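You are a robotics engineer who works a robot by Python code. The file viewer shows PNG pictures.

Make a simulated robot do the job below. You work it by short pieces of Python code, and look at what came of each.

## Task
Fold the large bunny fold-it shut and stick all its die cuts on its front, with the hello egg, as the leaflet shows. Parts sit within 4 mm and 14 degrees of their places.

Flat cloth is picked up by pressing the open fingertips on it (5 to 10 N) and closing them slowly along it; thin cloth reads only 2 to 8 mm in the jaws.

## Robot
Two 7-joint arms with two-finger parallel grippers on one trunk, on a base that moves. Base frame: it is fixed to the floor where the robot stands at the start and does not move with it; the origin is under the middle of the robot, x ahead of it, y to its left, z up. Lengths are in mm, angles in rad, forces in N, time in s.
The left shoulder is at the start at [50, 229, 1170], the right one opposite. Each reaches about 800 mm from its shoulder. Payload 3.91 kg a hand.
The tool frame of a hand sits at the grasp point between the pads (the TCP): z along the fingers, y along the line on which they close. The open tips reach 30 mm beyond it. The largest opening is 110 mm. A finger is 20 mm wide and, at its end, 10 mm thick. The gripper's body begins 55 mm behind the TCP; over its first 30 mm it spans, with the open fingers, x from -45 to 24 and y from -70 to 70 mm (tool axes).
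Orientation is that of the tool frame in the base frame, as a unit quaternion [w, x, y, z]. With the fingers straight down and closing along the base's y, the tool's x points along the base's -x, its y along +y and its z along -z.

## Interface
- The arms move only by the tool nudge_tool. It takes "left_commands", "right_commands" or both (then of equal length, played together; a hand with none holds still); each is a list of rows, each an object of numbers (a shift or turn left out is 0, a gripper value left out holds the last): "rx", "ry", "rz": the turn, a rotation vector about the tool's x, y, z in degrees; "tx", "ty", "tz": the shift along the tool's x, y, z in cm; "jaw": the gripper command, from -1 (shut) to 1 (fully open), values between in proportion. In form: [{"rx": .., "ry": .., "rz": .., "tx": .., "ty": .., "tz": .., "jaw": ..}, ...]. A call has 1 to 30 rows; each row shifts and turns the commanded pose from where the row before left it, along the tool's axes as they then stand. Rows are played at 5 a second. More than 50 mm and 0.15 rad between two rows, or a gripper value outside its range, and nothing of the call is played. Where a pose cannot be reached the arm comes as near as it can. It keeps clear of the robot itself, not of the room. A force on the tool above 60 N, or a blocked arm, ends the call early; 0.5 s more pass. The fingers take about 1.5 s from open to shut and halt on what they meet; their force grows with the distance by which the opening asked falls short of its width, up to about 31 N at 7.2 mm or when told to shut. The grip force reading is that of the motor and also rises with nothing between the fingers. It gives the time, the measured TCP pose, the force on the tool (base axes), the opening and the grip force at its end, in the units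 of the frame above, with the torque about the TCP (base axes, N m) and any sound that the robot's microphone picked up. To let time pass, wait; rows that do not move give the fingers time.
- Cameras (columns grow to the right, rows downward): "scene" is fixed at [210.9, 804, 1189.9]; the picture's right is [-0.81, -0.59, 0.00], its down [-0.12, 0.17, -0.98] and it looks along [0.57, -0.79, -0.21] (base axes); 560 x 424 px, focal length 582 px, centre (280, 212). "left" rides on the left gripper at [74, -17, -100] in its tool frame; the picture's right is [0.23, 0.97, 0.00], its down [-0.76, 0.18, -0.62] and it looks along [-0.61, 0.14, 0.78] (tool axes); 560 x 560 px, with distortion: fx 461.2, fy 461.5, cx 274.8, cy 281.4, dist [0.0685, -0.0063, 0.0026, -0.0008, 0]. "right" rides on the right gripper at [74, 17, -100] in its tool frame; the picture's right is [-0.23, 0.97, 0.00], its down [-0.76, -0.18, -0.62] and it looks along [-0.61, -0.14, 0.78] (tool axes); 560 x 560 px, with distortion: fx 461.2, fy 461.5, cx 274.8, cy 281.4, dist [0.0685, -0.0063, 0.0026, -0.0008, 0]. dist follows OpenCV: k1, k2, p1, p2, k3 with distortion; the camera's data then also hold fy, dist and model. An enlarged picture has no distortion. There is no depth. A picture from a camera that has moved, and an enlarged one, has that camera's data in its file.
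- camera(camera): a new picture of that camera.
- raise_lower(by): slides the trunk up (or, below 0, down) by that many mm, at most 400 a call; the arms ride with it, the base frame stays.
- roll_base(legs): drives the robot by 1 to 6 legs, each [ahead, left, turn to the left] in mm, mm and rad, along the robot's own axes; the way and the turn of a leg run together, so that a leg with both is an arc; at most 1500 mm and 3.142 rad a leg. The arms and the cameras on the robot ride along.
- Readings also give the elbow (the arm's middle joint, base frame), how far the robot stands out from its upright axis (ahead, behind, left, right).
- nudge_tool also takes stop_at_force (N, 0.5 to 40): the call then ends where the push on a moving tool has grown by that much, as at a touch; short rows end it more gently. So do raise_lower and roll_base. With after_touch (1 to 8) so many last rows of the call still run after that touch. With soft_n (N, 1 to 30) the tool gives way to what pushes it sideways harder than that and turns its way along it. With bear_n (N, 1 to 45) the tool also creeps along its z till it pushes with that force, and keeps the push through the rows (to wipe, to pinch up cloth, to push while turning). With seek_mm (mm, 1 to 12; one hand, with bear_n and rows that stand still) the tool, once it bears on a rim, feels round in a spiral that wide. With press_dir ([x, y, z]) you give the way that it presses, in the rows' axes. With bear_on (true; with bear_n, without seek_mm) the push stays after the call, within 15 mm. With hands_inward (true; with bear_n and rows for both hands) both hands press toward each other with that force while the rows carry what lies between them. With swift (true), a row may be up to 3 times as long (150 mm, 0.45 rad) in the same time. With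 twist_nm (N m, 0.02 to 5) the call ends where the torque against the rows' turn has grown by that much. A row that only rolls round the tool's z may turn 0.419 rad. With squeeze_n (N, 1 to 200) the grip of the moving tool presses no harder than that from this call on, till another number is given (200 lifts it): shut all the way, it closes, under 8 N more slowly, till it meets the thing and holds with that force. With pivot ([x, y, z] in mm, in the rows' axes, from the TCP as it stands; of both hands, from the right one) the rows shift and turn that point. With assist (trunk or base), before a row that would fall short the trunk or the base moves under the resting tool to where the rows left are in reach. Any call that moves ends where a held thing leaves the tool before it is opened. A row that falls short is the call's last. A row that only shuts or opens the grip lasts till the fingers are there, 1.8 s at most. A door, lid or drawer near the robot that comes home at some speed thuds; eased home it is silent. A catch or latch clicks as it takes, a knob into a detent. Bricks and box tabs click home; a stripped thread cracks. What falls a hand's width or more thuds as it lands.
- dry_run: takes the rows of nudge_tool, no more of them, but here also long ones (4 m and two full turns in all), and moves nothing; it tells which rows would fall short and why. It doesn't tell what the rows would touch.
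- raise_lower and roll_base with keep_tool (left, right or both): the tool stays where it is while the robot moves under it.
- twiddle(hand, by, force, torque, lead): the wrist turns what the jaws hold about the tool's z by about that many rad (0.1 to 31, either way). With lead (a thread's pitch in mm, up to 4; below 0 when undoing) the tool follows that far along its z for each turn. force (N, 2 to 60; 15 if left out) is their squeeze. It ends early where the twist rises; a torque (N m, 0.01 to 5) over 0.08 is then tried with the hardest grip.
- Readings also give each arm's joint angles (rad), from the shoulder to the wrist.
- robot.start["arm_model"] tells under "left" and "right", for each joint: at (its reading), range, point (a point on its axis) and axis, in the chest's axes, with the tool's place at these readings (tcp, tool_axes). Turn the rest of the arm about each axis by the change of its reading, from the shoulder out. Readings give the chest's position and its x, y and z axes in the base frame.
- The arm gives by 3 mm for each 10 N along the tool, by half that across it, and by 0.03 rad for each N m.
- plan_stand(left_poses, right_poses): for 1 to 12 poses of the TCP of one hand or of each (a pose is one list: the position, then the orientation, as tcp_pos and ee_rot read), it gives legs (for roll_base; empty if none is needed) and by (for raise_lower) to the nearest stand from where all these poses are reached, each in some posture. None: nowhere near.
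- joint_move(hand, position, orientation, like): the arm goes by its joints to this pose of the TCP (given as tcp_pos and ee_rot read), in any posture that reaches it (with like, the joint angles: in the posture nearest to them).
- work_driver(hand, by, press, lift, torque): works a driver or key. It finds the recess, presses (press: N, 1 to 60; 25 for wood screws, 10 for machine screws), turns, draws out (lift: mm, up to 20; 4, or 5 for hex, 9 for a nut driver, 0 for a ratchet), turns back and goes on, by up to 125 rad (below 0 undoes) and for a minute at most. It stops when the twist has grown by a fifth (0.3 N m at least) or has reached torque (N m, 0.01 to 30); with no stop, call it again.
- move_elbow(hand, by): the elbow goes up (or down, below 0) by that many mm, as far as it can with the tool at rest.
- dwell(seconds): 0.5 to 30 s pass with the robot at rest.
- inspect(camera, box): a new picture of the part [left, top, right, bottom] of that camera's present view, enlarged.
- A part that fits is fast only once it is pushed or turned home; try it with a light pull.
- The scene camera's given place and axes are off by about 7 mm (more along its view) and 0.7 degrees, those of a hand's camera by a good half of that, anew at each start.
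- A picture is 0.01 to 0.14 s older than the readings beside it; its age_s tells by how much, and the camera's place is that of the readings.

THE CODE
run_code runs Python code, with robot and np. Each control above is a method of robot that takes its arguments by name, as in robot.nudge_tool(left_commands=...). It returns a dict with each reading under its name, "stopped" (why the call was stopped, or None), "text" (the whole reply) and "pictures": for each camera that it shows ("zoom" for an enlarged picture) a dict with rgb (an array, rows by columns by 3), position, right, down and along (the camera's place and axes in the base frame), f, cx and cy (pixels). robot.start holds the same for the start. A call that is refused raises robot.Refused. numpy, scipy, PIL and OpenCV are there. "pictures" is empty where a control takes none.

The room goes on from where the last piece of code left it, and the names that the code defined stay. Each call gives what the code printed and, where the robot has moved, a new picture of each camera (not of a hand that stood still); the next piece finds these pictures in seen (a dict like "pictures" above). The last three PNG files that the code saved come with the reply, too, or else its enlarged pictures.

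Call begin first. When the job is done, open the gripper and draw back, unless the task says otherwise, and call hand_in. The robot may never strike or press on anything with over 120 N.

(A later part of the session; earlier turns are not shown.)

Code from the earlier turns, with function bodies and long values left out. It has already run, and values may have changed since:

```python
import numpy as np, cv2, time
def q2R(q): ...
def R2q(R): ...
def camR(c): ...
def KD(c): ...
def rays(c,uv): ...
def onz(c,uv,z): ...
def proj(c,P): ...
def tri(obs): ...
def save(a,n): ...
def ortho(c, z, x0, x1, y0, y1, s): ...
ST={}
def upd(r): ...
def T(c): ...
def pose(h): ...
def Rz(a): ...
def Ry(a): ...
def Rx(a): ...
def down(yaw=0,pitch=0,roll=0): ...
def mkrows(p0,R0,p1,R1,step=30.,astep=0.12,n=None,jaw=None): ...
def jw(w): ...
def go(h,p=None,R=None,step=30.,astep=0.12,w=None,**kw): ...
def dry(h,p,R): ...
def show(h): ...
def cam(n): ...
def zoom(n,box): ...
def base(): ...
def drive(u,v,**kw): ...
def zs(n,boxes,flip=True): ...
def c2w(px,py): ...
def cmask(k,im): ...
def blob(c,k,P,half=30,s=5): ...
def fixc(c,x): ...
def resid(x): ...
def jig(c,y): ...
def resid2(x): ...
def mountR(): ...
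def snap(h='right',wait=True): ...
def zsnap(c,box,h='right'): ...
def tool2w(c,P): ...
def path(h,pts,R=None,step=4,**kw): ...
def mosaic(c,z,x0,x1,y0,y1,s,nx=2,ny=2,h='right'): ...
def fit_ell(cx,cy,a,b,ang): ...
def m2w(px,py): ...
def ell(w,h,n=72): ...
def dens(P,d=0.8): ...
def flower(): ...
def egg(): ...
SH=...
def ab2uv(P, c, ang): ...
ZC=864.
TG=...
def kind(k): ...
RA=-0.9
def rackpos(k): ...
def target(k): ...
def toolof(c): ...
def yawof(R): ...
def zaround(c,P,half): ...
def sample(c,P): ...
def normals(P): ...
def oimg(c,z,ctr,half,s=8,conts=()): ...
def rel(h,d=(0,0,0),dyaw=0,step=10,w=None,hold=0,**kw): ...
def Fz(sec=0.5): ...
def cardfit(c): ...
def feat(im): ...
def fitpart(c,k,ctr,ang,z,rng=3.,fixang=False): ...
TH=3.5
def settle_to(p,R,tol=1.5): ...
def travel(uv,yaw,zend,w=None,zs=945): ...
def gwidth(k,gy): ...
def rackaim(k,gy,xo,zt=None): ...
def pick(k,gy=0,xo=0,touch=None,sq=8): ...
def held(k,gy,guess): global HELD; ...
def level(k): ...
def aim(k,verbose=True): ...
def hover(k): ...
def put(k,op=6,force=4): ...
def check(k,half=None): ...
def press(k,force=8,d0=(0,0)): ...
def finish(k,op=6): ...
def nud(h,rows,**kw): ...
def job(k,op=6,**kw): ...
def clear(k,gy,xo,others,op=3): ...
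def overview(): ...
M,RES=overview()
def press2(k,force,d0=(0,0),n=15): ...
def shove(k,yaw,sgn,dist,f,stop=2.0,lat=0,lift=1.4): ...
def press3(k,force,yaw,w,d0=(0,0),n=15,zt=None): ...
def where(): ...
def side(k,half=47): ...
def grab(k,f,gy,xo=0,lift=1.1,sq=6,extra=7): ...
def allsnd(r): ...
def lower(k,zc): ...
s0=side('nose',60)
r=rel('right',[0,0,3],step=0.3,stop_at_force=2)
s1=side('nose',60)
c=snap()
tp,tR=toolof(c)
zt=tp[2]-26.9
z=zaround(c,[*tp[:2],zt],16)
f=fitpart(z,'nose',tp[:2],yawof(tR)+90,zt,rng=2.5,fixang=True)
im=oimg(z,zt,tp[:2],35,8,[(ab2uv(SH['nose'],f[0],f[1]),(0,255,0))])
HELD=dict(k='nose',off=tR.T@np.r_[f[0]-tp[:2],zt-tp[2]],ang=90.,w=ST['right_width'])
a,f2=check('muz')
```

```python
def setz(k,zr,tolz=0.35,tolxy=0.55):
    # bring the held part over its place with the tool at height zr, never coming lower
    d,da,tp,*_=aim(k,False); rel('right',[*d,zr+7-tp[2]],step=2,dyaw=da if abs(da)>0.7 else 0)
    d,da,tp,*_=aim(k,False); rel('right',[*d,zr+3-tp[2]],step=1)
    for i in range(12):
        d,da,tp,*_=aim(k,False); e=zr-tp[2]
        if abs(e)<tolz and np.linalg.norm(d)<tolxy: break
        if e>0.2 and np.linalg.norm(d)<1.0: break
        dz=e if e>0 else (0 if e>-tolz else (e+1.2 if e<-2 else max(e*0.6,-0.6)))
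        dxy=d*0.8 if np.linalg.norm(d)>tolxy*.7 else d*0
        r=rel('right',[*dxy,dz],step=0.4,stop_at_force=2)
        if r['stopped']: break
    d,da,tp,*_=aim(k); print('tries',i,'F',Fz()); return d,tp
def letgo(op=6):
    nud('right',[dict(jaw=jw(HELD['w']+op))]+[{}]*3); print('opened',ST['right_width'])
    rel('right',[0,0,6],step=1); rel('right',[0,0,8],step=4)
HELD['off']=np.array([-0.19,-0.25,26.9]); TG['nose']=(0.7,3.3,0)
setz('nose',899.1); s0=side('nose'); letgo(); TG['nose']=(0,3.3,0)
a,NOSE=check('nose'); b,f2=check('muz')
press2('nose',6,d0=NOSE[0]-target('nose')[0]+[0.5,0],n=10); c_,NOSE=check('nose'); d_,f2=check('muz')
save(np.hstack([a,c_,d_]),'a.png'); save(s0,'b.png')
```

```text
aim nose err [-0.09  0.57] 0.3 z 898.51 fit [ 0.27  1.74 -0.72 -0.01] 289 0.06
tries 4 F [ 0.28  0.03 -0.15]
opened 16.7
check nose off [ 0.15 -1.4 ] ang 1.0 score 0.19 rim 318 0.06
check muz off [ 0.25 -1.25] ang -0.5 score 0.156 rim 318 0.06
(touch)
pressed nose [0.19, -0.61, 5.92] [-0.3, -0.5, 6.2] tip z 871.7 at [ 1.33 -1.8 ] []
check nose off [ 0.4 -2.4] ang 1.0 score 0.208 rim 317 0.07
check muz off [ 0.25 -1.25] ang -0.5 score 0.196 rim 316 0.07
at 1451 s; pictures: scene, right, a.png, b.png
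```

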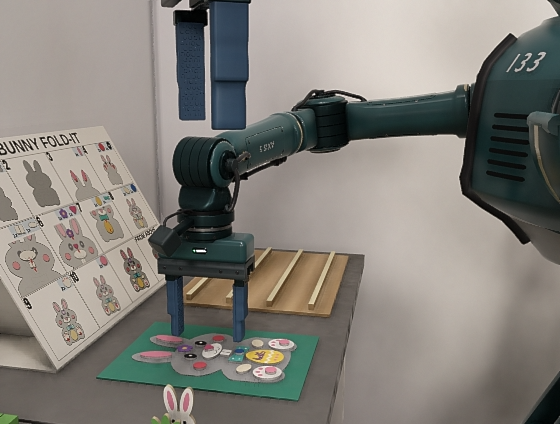

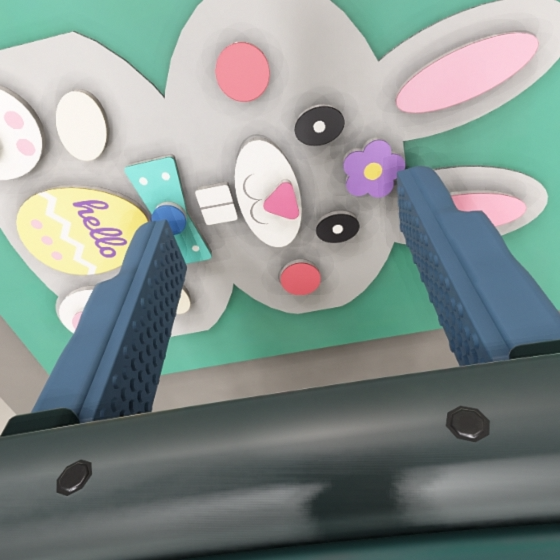

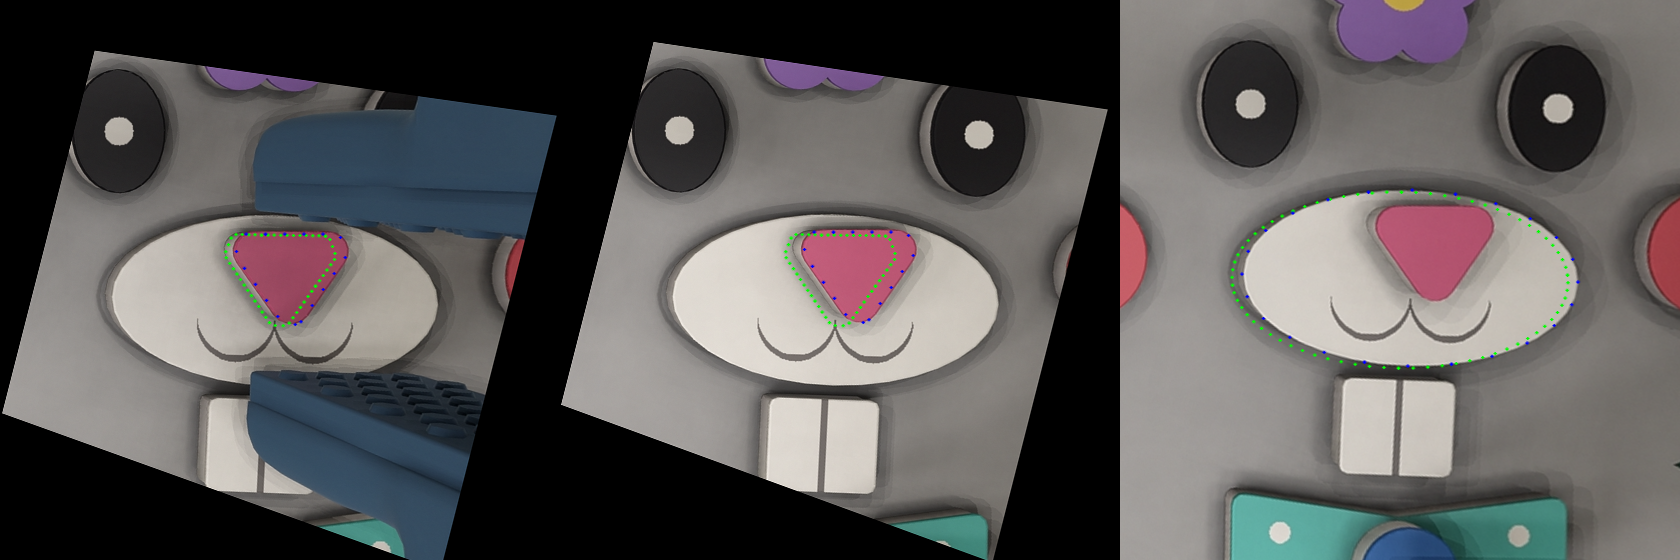

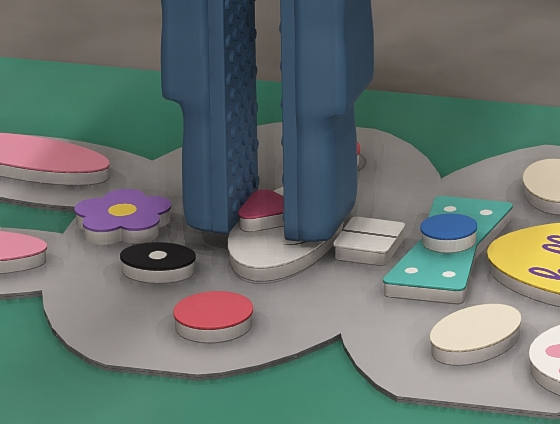

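```python
def feel(k,f,yaw,sd,push=1.2,w=44,xo=0,sq=1.2,lift=1.7,verbose=False):
    # the finger on side sd (+1: tool +y) closes against part k, force-limited by the gripper
    R=down(yaw); n=sd*R[:2,1]; S=ab2uv(SH[kind(k)],f[0],f[1]); ctr=f[0]-xo*R[:2,0]
    near=np.abs((S-ctr)@R[:2,0])<9.5; ext=((S[near]-ctr)@n).max(); zc=894.4+(TH-0.2)*level(k)+lift
    Pt=ctr+n*(ext+2.8-w/2)
    p,_=pose('right'); travel(Pt,yaw,912,w=w,zs=922)
    tp=where(); rel('right',[*(Pt-tp[:2]),zc+5-tp[2]],step=2)
    tp=where(); r=rel('right',[*(Pt-tp[:2]),zc+1.2-tp[2]],step=1,stop_at_force=2.5)
    for i in range(4):
        tp=where(); e=zc-tp[2]
        if abs(e)<0.55 or r['stopped']: break
        r=rel('right',[0,0,e],step=0.5,stop_at_force=2.5)
    tp=where(); w0=ST['right_width']; gap=(tp[:2]-ctr)@n+w0/2-ext; F0=Fz(1.0)
    if r['stopped'] or gap<0.6: print(k,'bad start',gap,tp[2]-zc); rel('right',[0,0,12],step=3); return None
    w1=w0-2*(gap+push)
    r=nud('right',[dict(jaw=jw(w1))]+[{}]*12,squeeze_n=sq); F=Fz(1.5); wE=ST['right_width']; tp2=where(); gap2=(tp2[:2]-ctr)@n+wE/2-ext
    print(k,'z',round(tp[2]-zc,1),'gap',round(gap,2),'->',round(gap2,2),'width',w0,'asked',round(w1,1),'got',wE,'g',ST['right_gripper_force'],'F along',round(float((F-F0)[:2]@n),2))
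    nud('right',[dict(jaw=jw(w0))]+[{}]*3,squeeze_n=8); rel('right',[0,0,6],step=1.5); rel('right',[0,0,10],step=4,w=max(w,60))
    rel('right',[*(f[0]-tp[:2]),0],step=6)
    return gap2
feel('nose',NOSE,-0.9,-1,push=1.5); a,NOSE=check('nose'); b,f2=check('muz')
feel('knot',RES['knot'],-0.9,-1,push=1.0); c_,RES['knot']=check('knot'); c_,RES['bow']=check('bow')
save(np.hstack([a,b,c_]),'a.png')
```

```text
nose z 0.3 gap 2.98 -> -1.88 width 44.2 asked 35.2 got 34.7 g 0.1 F along 0.31
check nose off [-0.15 -0.1 ] ang 9.5 score 0.21 rim 295 0.05
check muz off [ 0.   -1.25] ang 0.0 score 0.205 rim 294 0.05
knot z 0.2 gap 2.37 -> -1.11 width 44.8 asked 38.1 got 37.8 g 0.1 F along -0.23
check knot off [-0.1   1.35] ang 0.0 score 0.222 rim 221 0.1
check bow off [-0.1  0.9] ang 0.0 score 0.148 rim 219 0.09
at 1499 s; pictures: scene, right, a.png
```

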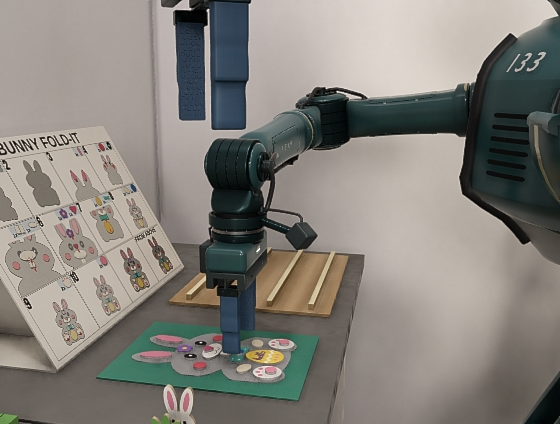

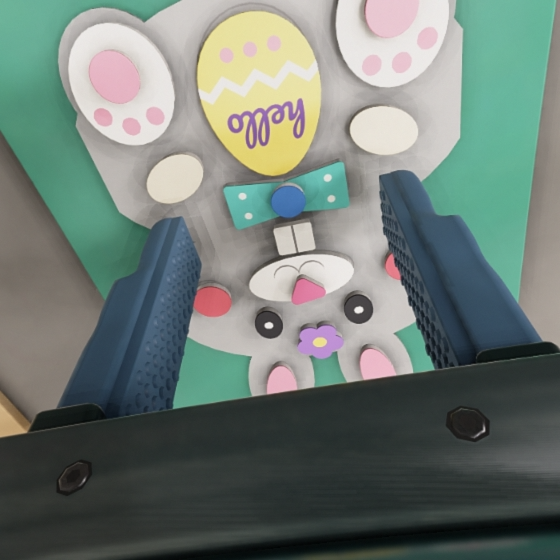

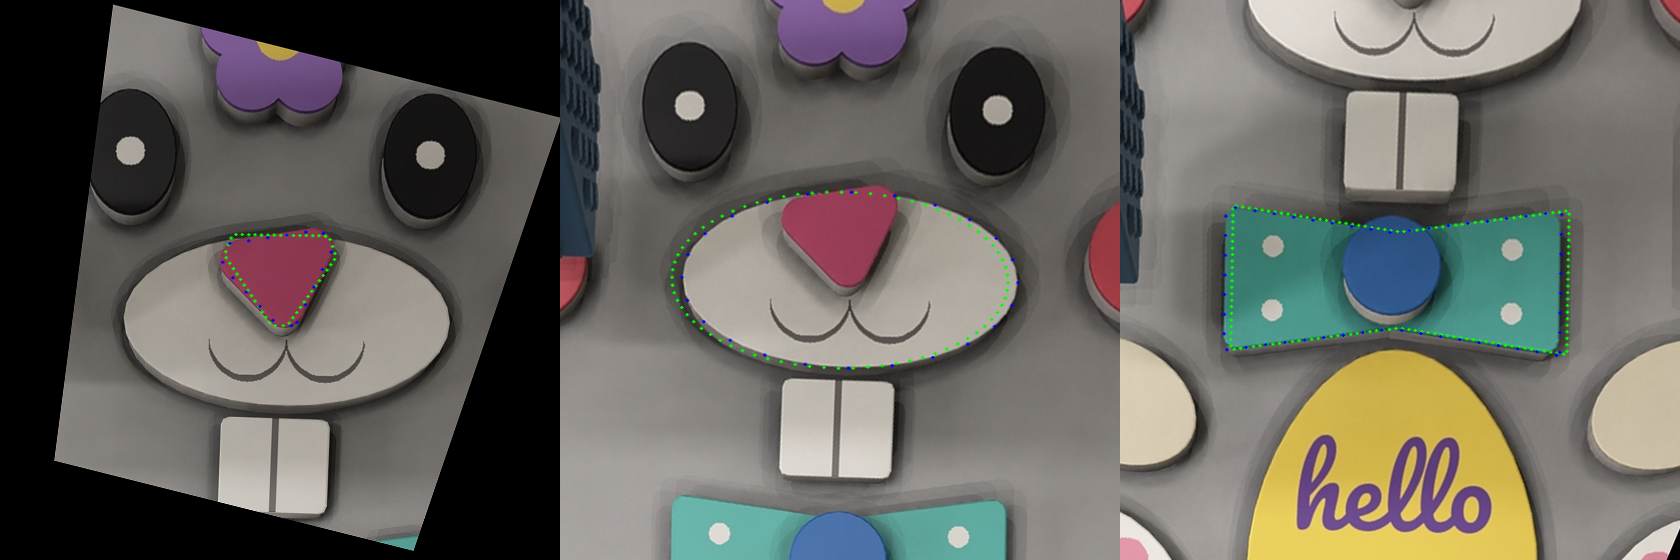

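```python
yw=11.1-61
feel('footL',RES['footL'],yw,1,push=1.0,xo=-1.5); a,RES['footL']=check('footL'); _,RES['padL']=check('padL')
press2('padL',8,d0=RES['padL'][0]-target('padL')[0]+[2,0],n=12); b,RES['footL']=check('footL'); _,RES['padL']=check('padL')
feel('footL',RES['footL'],yw,-1,push=1.0,xo=-1.5); c_,RES['footL']=check('footL'); _,RES['padL']=check('padL')
save(np.hstack([a,b,c_]),'a.png')
```

```text
(touch)
footL bad start 3.559021556228437 -1.588704201550172
check footL off [1.  0.1] ang 0.5 score 0.186 rim 91 0.05
check padL off [1.25 0.75] ang 0.0 score 0.229 rim 91 0.05
(touch)
pressed padL [0.18, -0.78, 7.77] [0.1, -1.5, 8.7] tip z 871.4 at [3.63 1.32] []
check footL off [1.25 0.  ] ang 1.5 score 0.191 rim 121 0.08
check padL off [1.4  0.75] ang 0.0 score 0.23 rim 121 0.09
footL z -0.1 gap 2.07 -> -1.53 width 44.5 asked 38.4 got 37.2 g 0.1 F along -0.06
check footL off [2.75 1.  ] ang -1.0 score 0.192 rim 130 0.07
check padL off [2.9  1.75] ang 0.0 score 0.23 rim 129 0.06
at 1549 s; pictures: scene, right, a.png
```

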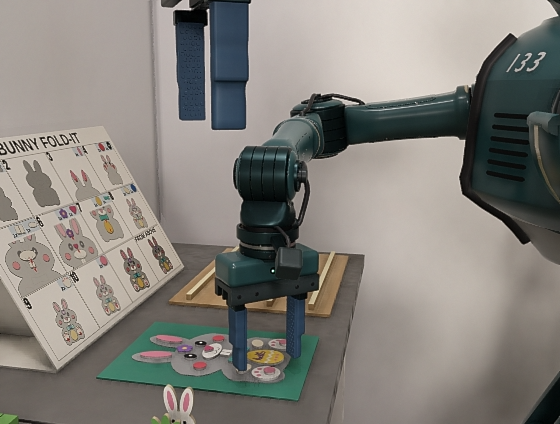

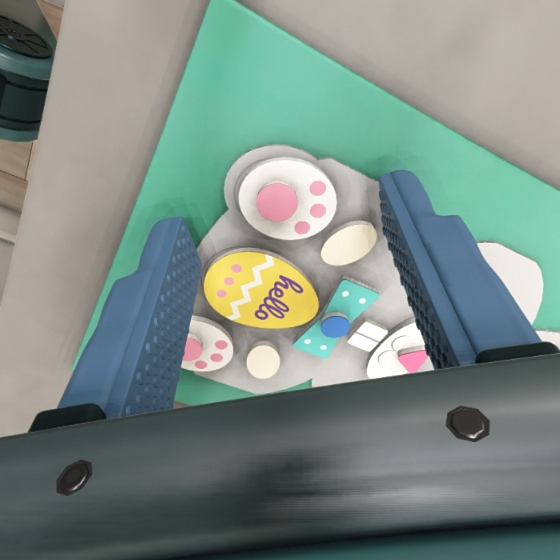

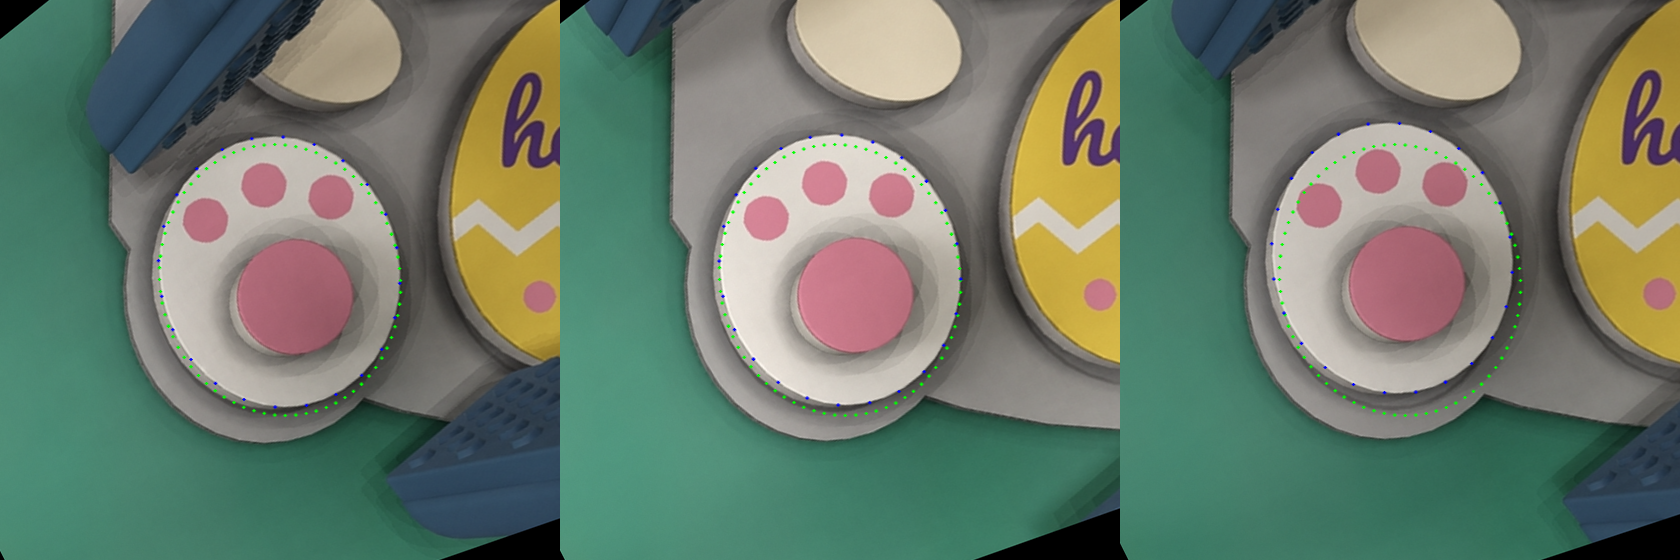

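```python
feel('chkR',RES['chkR'],-90.9,1,push=1.3,sq=1.0,lift=2.0); a,RES['chkR']=check('chkR'); save(a,'a.png')
```

```text
chkR z -0.1 gap 3.31 -> -1.89 width 44.5 asked 35.3 got 35.5 g 0.0 F along 0.15
check chkR off [-1.    0.75] ang 0.0 score 0.219 rim 175 0.06
at 1570 s; pictures: scene, right, a.png
```

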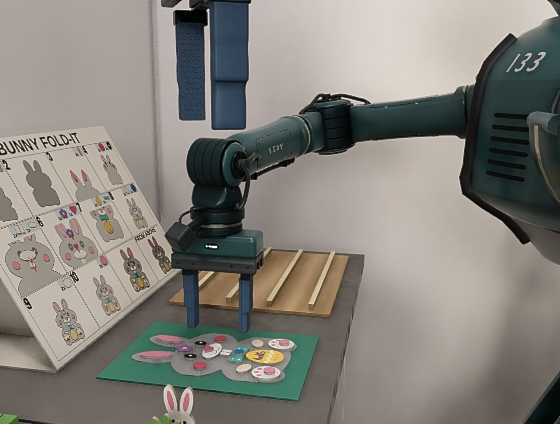

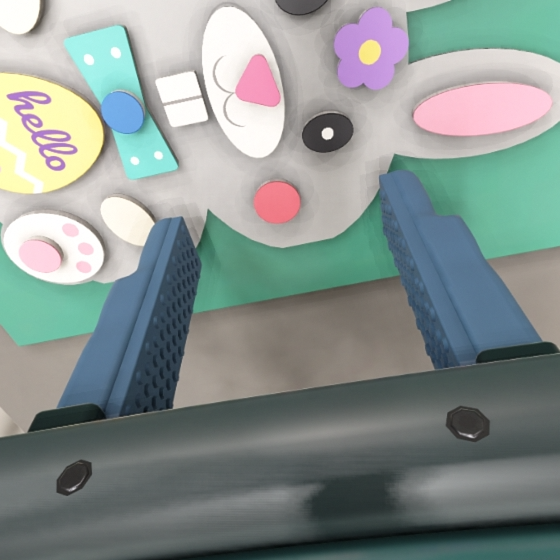

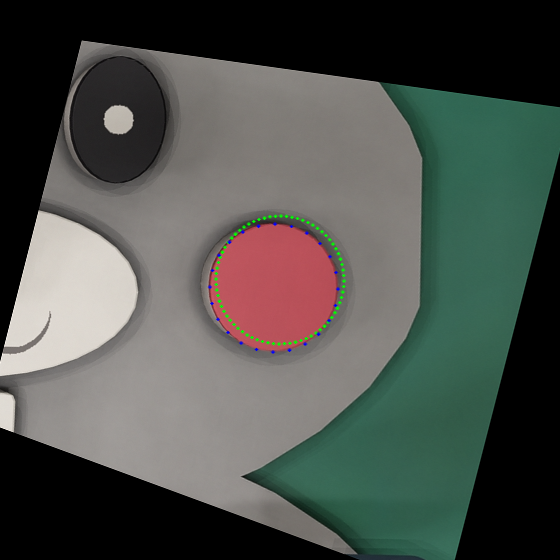

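```python
def shove(k,yaw,sgn,dist,f,stop=1.3,lat=0,lift=1.9,step=0.12):
    R=down(yaw); dr=sgn*R[:2,0]; S=ab2uv(SH[kind(k)],f[0],f[1]); cen=f[0]+lat*R[:2,1]
    near=np.abs((S-cen)@R[:2,1])<5; ext=(-(S[near]-cen)@dr).max(); zc=894.4+(TH-0.2)*level(k)+lift
    st=cen-dr*(ext+10+3.2)
    travel(st,yaw,911,w=0.5,zs=922)
    tp=where(); rel('right',[*(st-tp[:2]),zc+4-tp[2]],step=2); tp=where()
    r=rel('right',[*(st-tp[:2]),zc+1-tp[2]],step=0.7,stop_at_force=2.5)
    for i in range(4):
        tp=where(); e=zc-tp[2]
        if abs(e)<0.6: break
        r=rel('right',[0,0,e*0.8],step=0.4,stop_at_force=2.5)
    tp=where(); gap=(cen-tp[:2])@dr-ext-10; log=[(round(gap,2),round(tp[2]-zc,1))]; res=False
    for i in range(8):
        r=rel('right',[*(dr*min(3.4,max(0.6,gap+dist-(0.6 if i==0 else 0)))),0],step=step,stop_at_force=stop); F=Fz(); tp=where(); gap=(cen-tp[:2])@dr-ext-10
        log.append((round(gap,2),round(tp[2]-zc,1),round(float(-F[:2]@dr),2),round(float(F[2]),2),'stop' if r['stopped'] else ''))
        if (r['stopped'] and gap<0.5) or -F[:2]@dr>0.9: res=True; break
        if gap<-dist+0.3: break
    print(k,'RESISTS' if res else 'SLID',[tuple(float(v) if not isinstance(v,str) else v for v in l) for l in log])
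    rel('right',[*(-dr*2.5),0.5],step=1); rel('right',[0,0,14],step=4); rel('right',[*(dr*(ext+12)),0],step=6,w=70,hold=3)
    return res
shove('chkR',-0.9,-1,1.0,RES['chkR']); a,RES['chkR']=check('chkR')
press2('chkR',8,d0=RES['chkR'][0]-target('chkR')[0],n=12); b,RES['chkR']=check('chkR')
shove('chkR',-0.9,-1,1.0,RES['chkR']); c_,RES['chkR']=check('chkR')
save(np.hstack([a,b,c_]),'a.png')
```

```text
chkR SLID [(2.67, 0.3), (0.51, 1.4, 0.24, -0.22, ''), (-1.1, 0.9, 0.44, 0.49, '')]
check chkR off [0.65 0.75] ang 0.0 score 0.222 rim 209 0.05
(touch)
pressed chkR [-0.56, -0.97, 7.83] [-1.2, -1.3, 7.5] tip z 868.1 at [1.55 1.63] []
check chkR off [0.65 0.85] ang 0.0 score 0.226 rim 237 0.05
(touch)
chkR RESISTS [(2.96, 0.2), (0.22, 0.5, 0.44, -0.3, ''), (0.06, 0.5, 0.61, -0.03, 'stop')]
check chkR off [1.85 0.75] ang 0.0 score 0.227 rim 241 0.05
at 1633 s; pictures: scene, right, a.png
```

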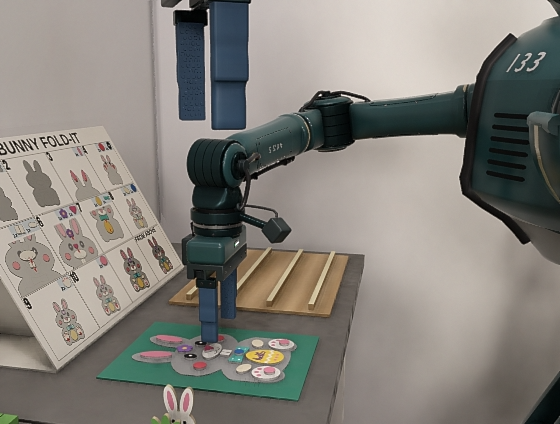

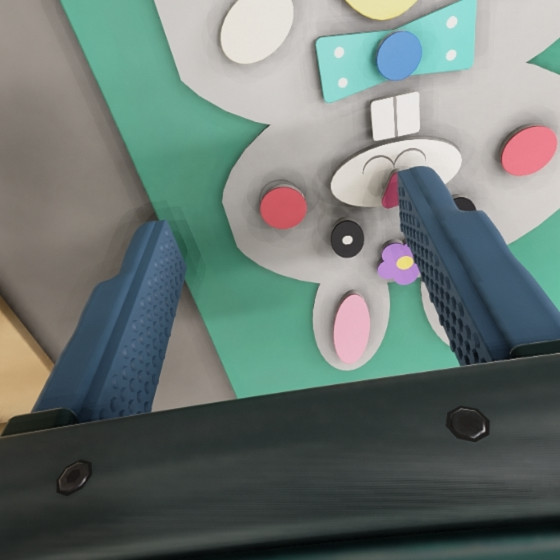

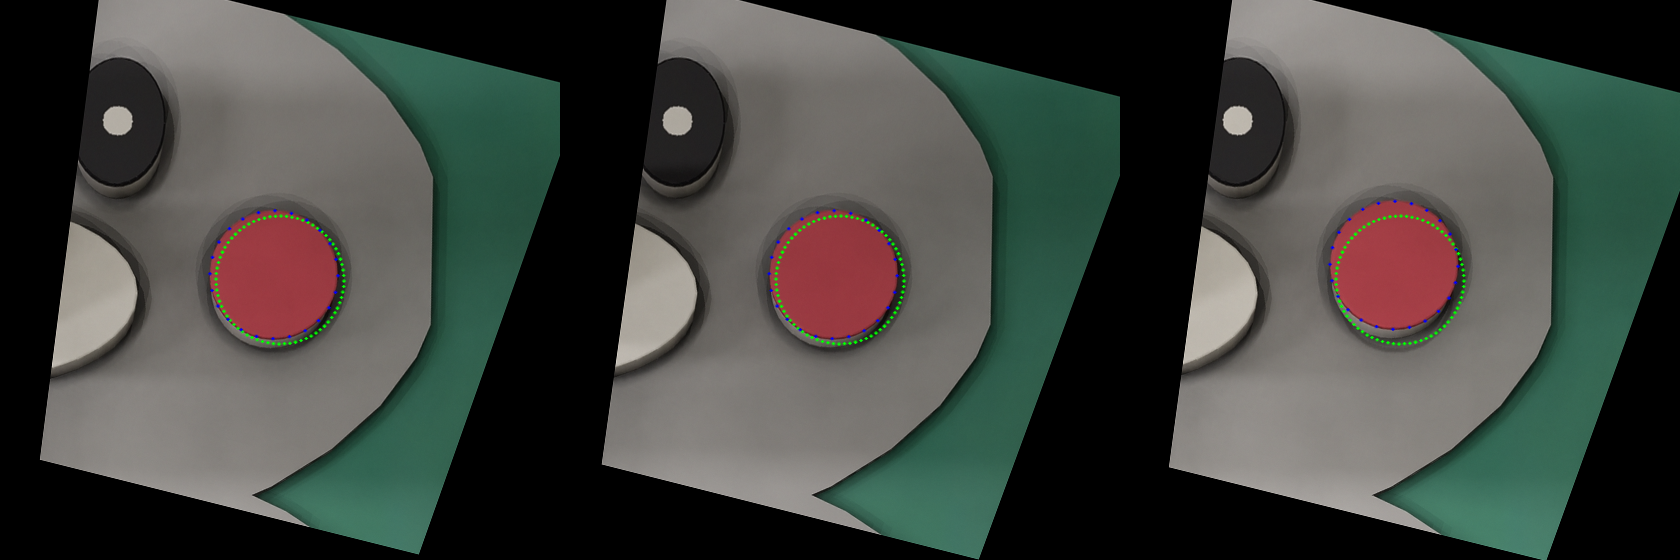

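```python
nud('right',[dict(jaw=jw(0.5))]); n=0
for i in range(10):
    r=rel('right',[3.4*(-1)**(i//2),0,0],step=0.12,stop_at_force=1.3); n+=bool(r['stopped'])
print('false stops',n,'of 10')
shove('chkR',-0.9,1,1.3,RES['chkR']); a,RES['chkR']=check('chkR')
press2('chkR',22,d0=RES['chkR'][0]-target('chkR')[0],n=20); b,RES['chkR']=check('chkR')
save(np.hstack([a,b]),'a.png')
```

```text
false stops 0 of 10
chkR SLID [(3.88, 0.2), (0.3, 0.5, -0.33, 0.08, ''), (-0.69, 0.6, -0.46, 0.16, ''), (-0.68, 0.6, 0.04, 0.09, ''), (-1.65, 0.4, 0.05, -0.23, '')]
check chkR off [0.4  0.75] ang 0.0 score 0.224 rim 226 0.06
(touch)
pressed chkR [-1.1, -4.22, 20.62] [-1.5, -5.0, 21.4] tip z 867.7 at [-0.18  0.41] []
check chkR off [0.35 0.85] ang 0.0 score 0.229 rim 223 0.05
at 1744 s; pictures: scene, right, a.png
```

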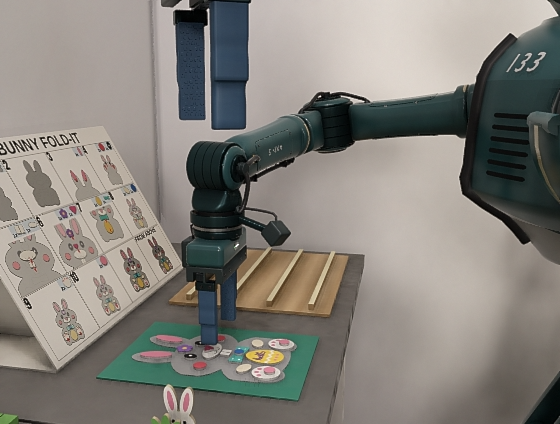

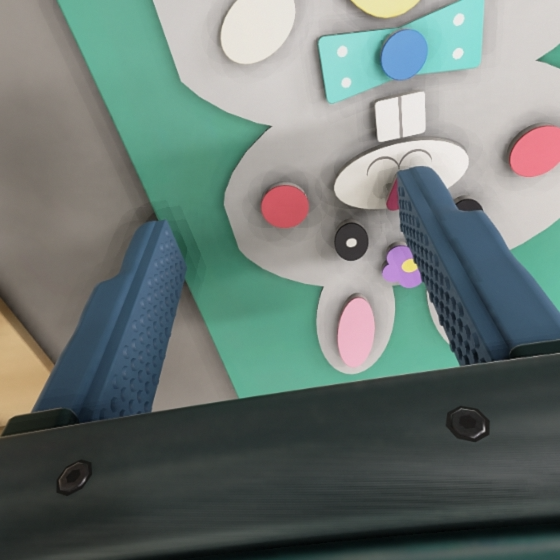

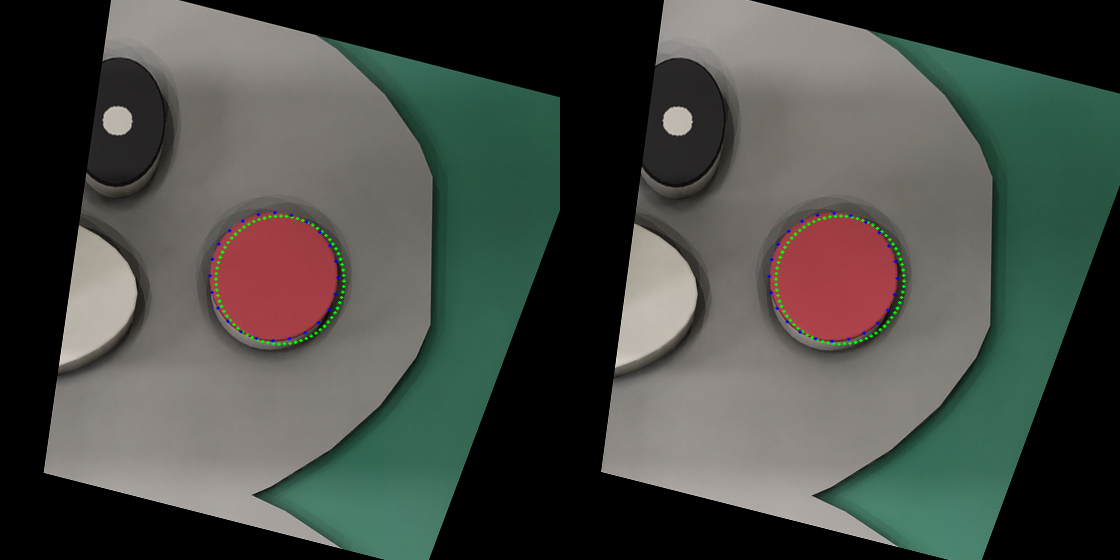

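```python
def creep(k,yaw,sgn,f,fmax=4,lat=0,lift=1.9,ds=0.15,ext=None,dist=0.7):
    R=down(yaw); dr=sgn*R[:2,0]; S=ab2uv(SH[kind(k)],f[0],f[1]); cen=f[0]+lat*R[:2,1]
    near=np.abs((S-cen)@R[:2,1])<6; ext=(-(S[near]-cen)@dr).max(); zc=894.4+(TH-0.2)*level(k)+lift
    st=cen-dr*(ext+10+3.6)
    travel(st,yaw,911,w=0.5,zs=922)
    tp=where(); rel('right',[*(st-tp[:2]),zc+4-tp[2]],step=2); tp=where()
    r=rel('right',[*(st-tp[:2]),zc+1-tp[2]],step=0.7,stop_at_force=2.5)
    for i in range(4):
        tp=where(); e=zc-tp[2]
        if abs(e)<0.6: break
        r=rel('right',[0,0,e*0.8],step=0.4,stop_at_force=2.5)
    tp=where(); gap=(cen-tp[:2])@dr-ext-10; F0=Fz(4); print('start gap',round(gap,2),'z',round(tp[2]-zc,1),F0)
    if gap>2.2: rel('right',[*(dr*(gap-2.0)),0],step=0.3)
    log=[]; res=False
    for i in range(45):
        rel('right',[*(dr*ds),0],step=1); F=Fz(1.5)-F0; c=snap(wait=False); x,app,n_,e=cardfit(c); tp,_=toolof(app(x)); gap=(cen-tp[:2])@dr-ext-10; fs=float(-F[:2]@dr)
        log.append('%.2f/%.1f'%(gap,fs))
        if fs>fmax: res=True; break
        if gap<-dist: break
    print(k,'HOLDS' if res else 'GAVE',' '.join(log),'z',round(tp[2]-zc,1))
    rel('right',[*(-dr*3),0],step=1); rel('right',[0,0,14],step=4); rel('right',[*(dr*(ext+13)),0],step=6,w=70,hold=3)
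    return res
creep('chkR',-0.9,1,RES['chkR'],fmax=5); a,RES['chkR']=check('chkR'); save(a,'a.png')
```

```text
start gap 2.81 z 0.1 [-0.03 -0.05 -0.09]
chkR GAVE 2.80/0.1 2.79/0.2 2.79/-0.0 2.79/-0.1 2.80/0.1 2.81/-0.1 1.74/-0.2 1.72/-0.0 1.72/0.2 1.73/-0.0 1.73/0.1 1.74/-0.0 1.73/0.1 1.72/-0.0 1.72/0.1 1.74/-0.0 1.74/-0.0 0.72/0.1 0.71/-0.0 0.71/0.2 0.72/-0.1 0.71/0.1 0.72/0.1 0.76/-0.0 -0.04/0.5 -0.05/0.6 -0.05/0.4 -0.04/0.7 -0.04/0.6 -0.03/0.2 -0.03/0.2 -0.02/0.3 -0.04/0.4 -0.02/0.2 -0.04/0.4 -0.01/-0.0 -0.01/-0.2 -0.99/0.3 z -0.0
check chkR off [-0.75  0.85] ang 0.0 score 0.226 rim 229 0.06
at 1833 s; pictures: scene, a.png
```

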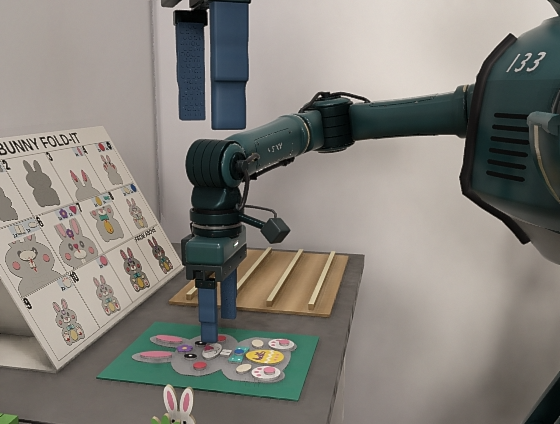

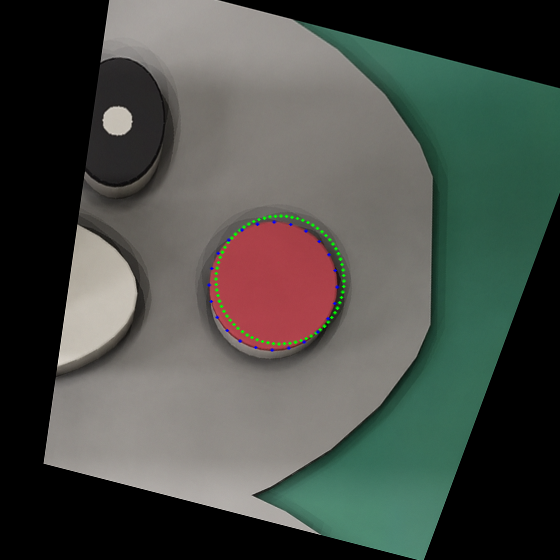

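```python
def step1(d):   # one row: lands exactly if it is longer than about 1.1 mm
    p,R=pose('right'); t=R.T@np.array(d,float)/10
    return nud('right',[dict(tx=float(t[0]),ty=float(t[1]),tz=float(t[2]))])
def goexact(P,via,tol=0.3,n=3):
    # reach P with a last step from P+via
    for i in range(n):
        tp=where(); step1(np.array(P)+via-tp); tp=where(); 
        step1(np.array(P)-tp); tp=where()
        if np.abs(tp-P).max()<tol: break
    return tp
def slide(k,f,d):
    d=np.array(d,float); L=np.linalg.norm(d); dr=d/L
    yaw=np.degrees(np.arctan2(-dr[1],-dr[0])); sgn=1
    if yaw>28 or yaw<-155: yaw=yaw-180 if yaw>0 else yaw+180; sgn=-1
    R=down(yaw); S=ab2uv(SH[kind(k)],f[0],f[1]); cen=f[0]; near=np.abs((S-cen)@R[:2,1])<6; ext=(-(S[near]-cen)@dr).max()
    zc=894.4+(TH-0.2)*level(k)+1.8; st=cen-dr*(ext+10+3)
    travel(st,yaw,911,w=0.5,zs=922); tp=goexact(np.r_[st,zc],np.array([0,0,4.]),tol=0.5)
    step1(np.r_[st+dr*1.8,zc]-tp); tp=where(); e=np.r_[st+dr*(3+L),zc]-tp; n=max(1,int(np.linalg.norm(e)/1.2))
    for i in range(n): step1(e/n)
    step1(np.r_[-dr*2.5,0]); rel('right',[0,0,14],step=4); rel('right',[*(dr*(ext+12)),0],step=6,w=70,hold=3)
slide('padL',RES['padL'],target('footL')[0]-RES['footL'][0]); a,RES['footL']=check('footL'); _,RES['padL']=check('padL')
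save(a,'a.png')
grab('nose',(NOSE[0],RA,0),-90,lift=1.6,sq=4,extra=9)
c=snap(); save(zaround(c,[*target('nose')[0],871],20)['rgb'],'b.png')
```

```text
check footL off [0.6  0.35] ang -4.5 score 0.202 rim 204 0.07
check padL off [0.6 1. ] ang 0.0 score 0.235 rim 203 0.06
at [ 0.09 -0.01 -0.17] None
width 0.7 [-0.46 -0.35  4.53]
at 1866 s; pictures: scene, right, a.png, b.png
```

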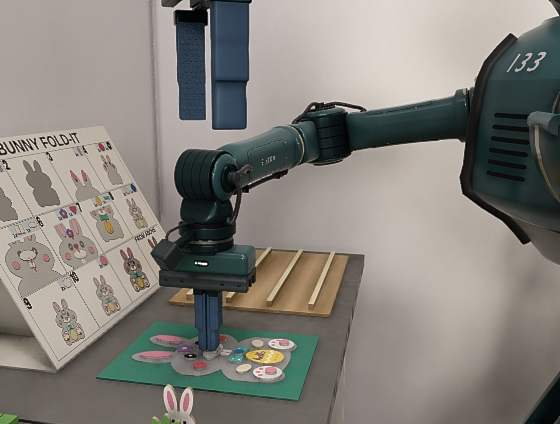

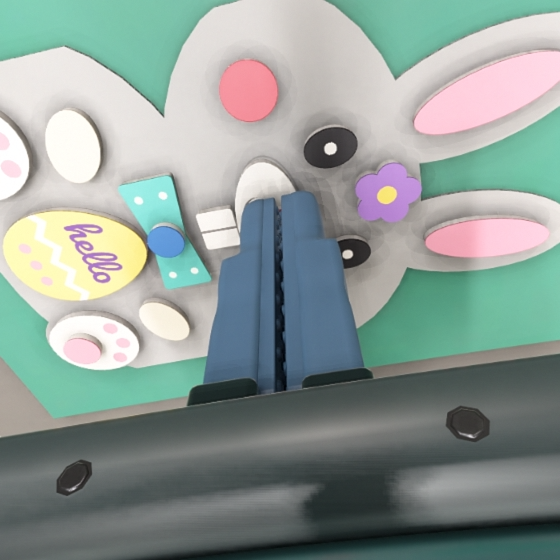

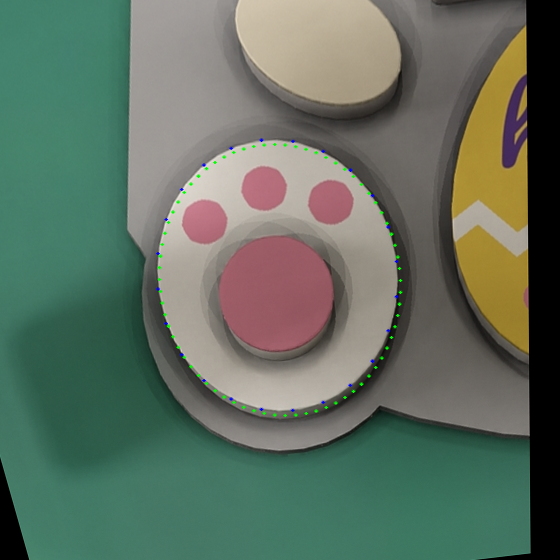

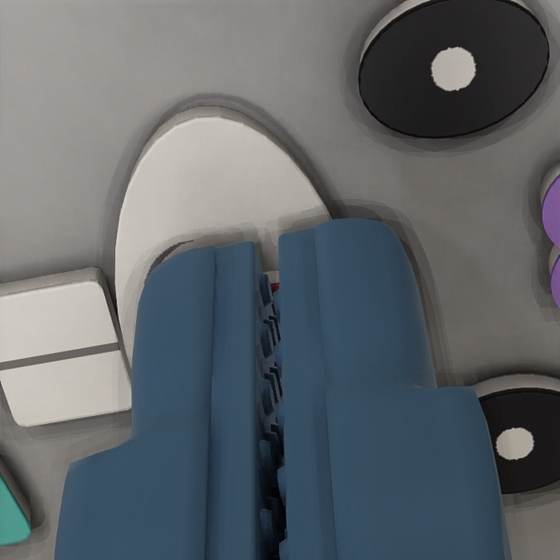

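```python
s0=side('nose'); rel('right',[0,0,6],step=1.5); rel('right',[0,0,10],step=4); nud('right',[dict(jaw=jw(70))]+[{}]*3,squeeze_n=8)
a,NOSE=check('nose'); b,MUZ=check('muz'); save(np.hstack([a,b]),'a.png'); save(np.hstack([s0,side('nose')]),'b.png')
```

```text
check nose off [1.25 3.  ] ang 8.5 score 0.044 rim 319 0.04
check muz off [-1.25 -1.15] ang -3.0 score 0.212 rim 319 0.05
at 1871 s; pictures: scene, right, a.png, b.png
```

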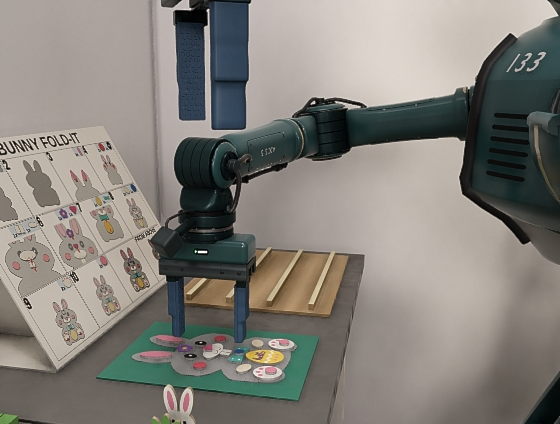

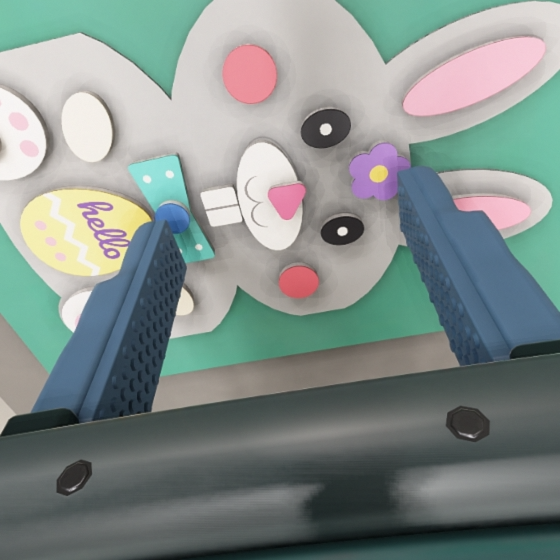

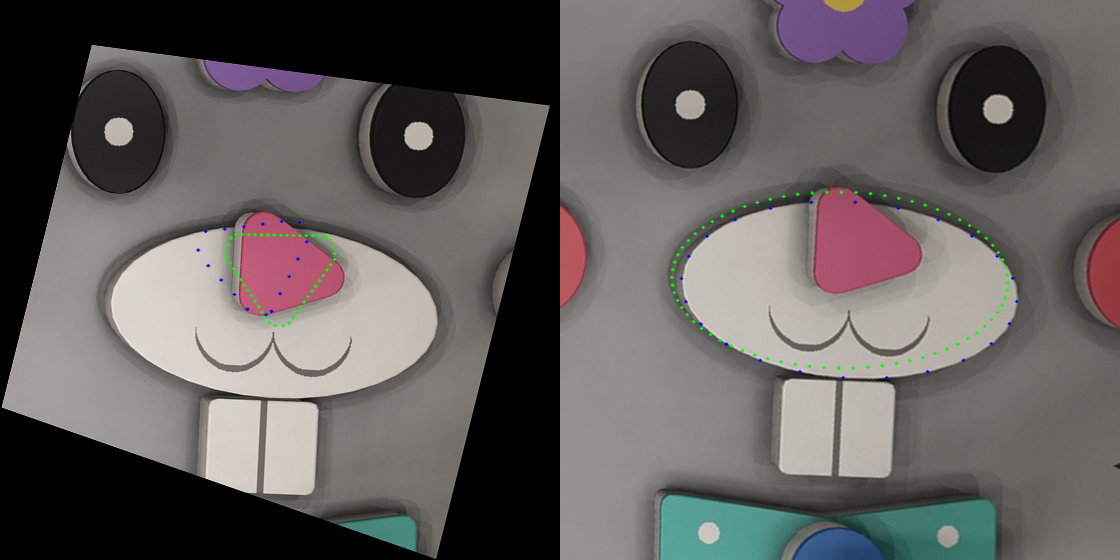

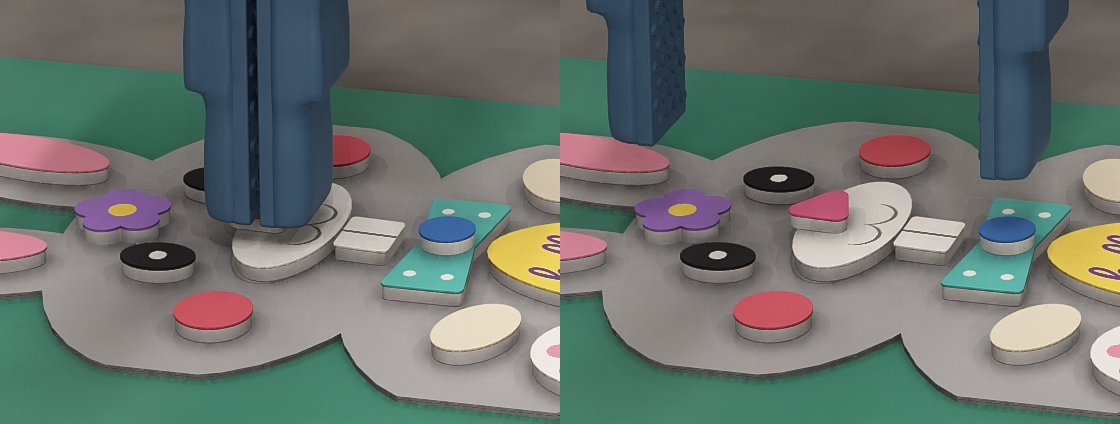

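```python
def rtri(r=2.2,cs=((5.1,3.7),(-5.1,3.7),(0,-3.7))):
    P=np.vstack([np.array(c_)+ell(2*r,2*r,40) for c_ in cs]); h=cv2.convexHull(P.astype('f4'))[:,0]; 
    D=dens(h,0.2); return D[::3]
SH['nose']=rtri()
tg,ta=target('nose'); zt=ZC+2*TH; c=snap(); x,app,n,e=cardfit(c); z=app(x,zaround(c,[*tg,zt],16))
fs=[fitpart(z,'nose',tg+[1,-1],a_,zt,rng=3) for a_ in (-35,85,-155)]; print(fs); NOSE=max(fs,key=lambda f:f[2])
save(oimg(z,zt,tg,20,14,[(ab2uv(SH['nose'],NOSE[0],NOSE[1]),(0,255,0))]),'a.png')
def grab(k,f,gy,xo=0,lift=0.7,sq=6,extra=7):
    wd,mid=gwidth(k,gy); yaw=f[1]+gy; R=down(yaw); Pt=f[0]+Rz(f[1])[:2,:2]@mid-xo*R[:2,0]; zc=894.4+(TH-0.2)*level(k)+lift
    travel(Pt,yaw,912,w=wd+extra,zs=922)
    goexact(np.r_[Pt,zc+6],np.array([0,0,3.]),n=1)
    tp=goexact(np.r_[Pt,zc],np.array([0,0,2.5])); print('at',tp-np.r_[Pt,zc],Fz())
    nud('right',[dict(jaw=-1)]+[{}]*4,squeeze_n=sq); print('width',ST['right_width'],'of',wd,Fz())
```

```text
[(array([745.39, -13.71]), -38.0, 0.226), (array([746.14, -15.36]), 86.5, 0.123), (array([747.39, -14.01]), -163.5, 0.139)]
at 1872 s; pictures: scene, a.png
```

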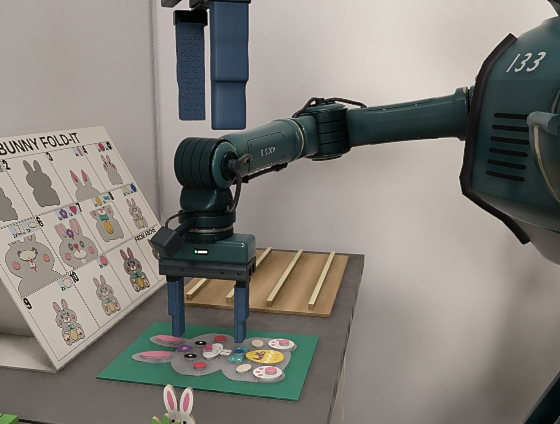

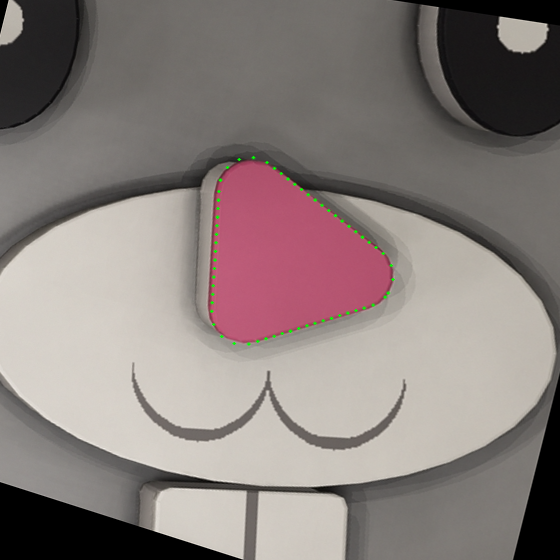

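```python
grab('nose',NOSE,-90,lift=0.7,sq=6)
s0=side('nose')
if ST['right_width']>9:
    rel('right',[0,0,6],step=1.2); print(Fz())
save(np.hstack([s0,side('nose')]),'a.png')
```

```text
at [-0.02 -0.32 -0.11] [-0.15  0.25  0.06]
width 10.6 of 11.786457300186157 [-0.17  0.35 -0.25]
[ 0.16  0.16 -0.42]
at 1892 s; pictures: scene, right, a.png
```

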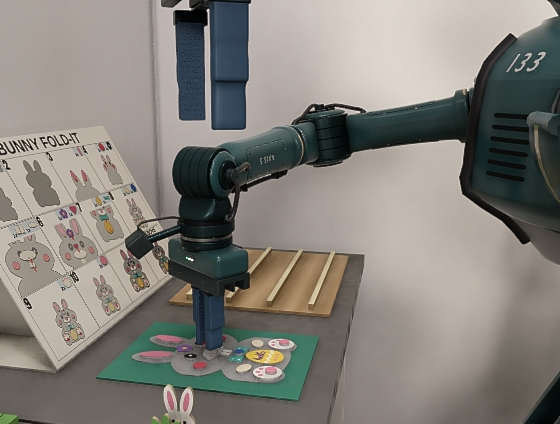

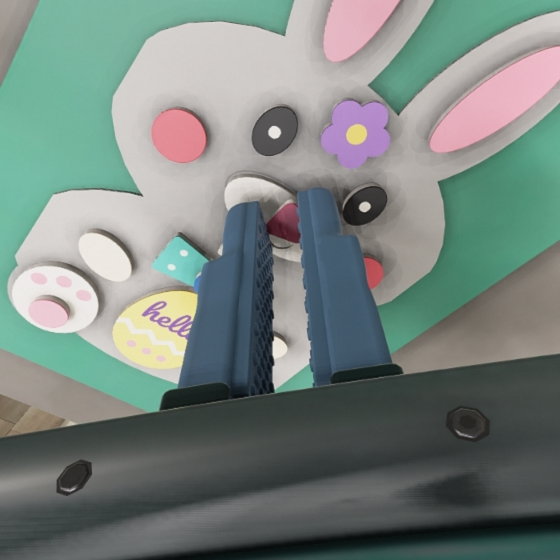

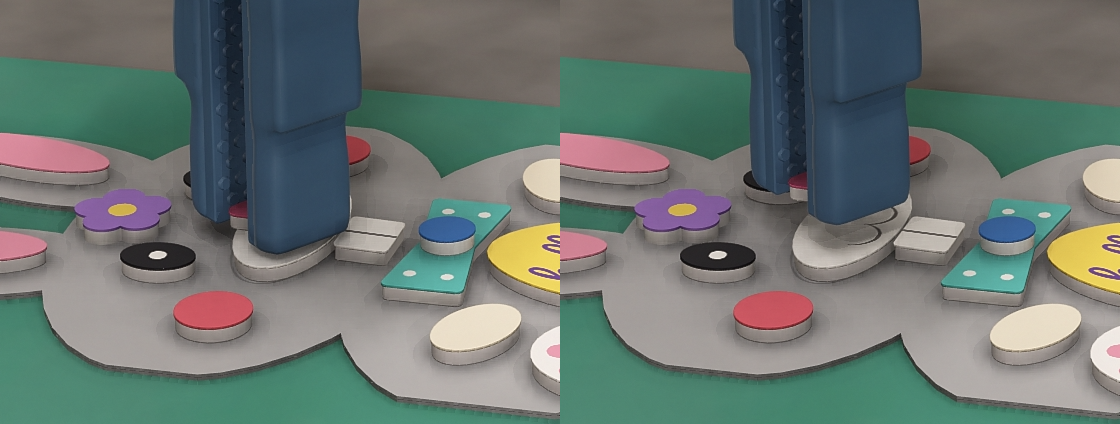

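```python
rel('right',[0,0,14],step=4); p,R=pose('right'); go('right',p,down(-90.9-2),astep=0.06)
c=snap(); tp,tR=toolof(c); zt=tp[2]-27.3; z=zaround(c,[*tp[:2],zt],16); f=fitpart(z,'nose',tp[:2],yawof(tR)+90,zt,rng=2.5); 
HELD=dict(k='nose',off=tR.T@np.r_[f[0]-tp[:2],zt-tp[2]],ang=f[1]-yawof(tR),w=ST['right_width']); print(HELD,f)
im=oimg(z,zt,tp[:2],35,8,[(ab2uv(SH['nose'],f[0],f[1]),(0,255,0))])
a,MUZ=check('muz'); save(np.hstack([im,a]),'a.png')
```

```text
{'k': 'nose', 'off': array([ 0.55, -0.53, 27.3 ]), 'ang': np.float64(89.50262589967635), 'w': 10.5} (array([744.73, -15.99]), -3.7, 0.067)
check muz off [-1.2  -1.15] ang -2.5 score 0.098 rim 326 0.06
at 1896 s; pictures: scene, right, a.png
```

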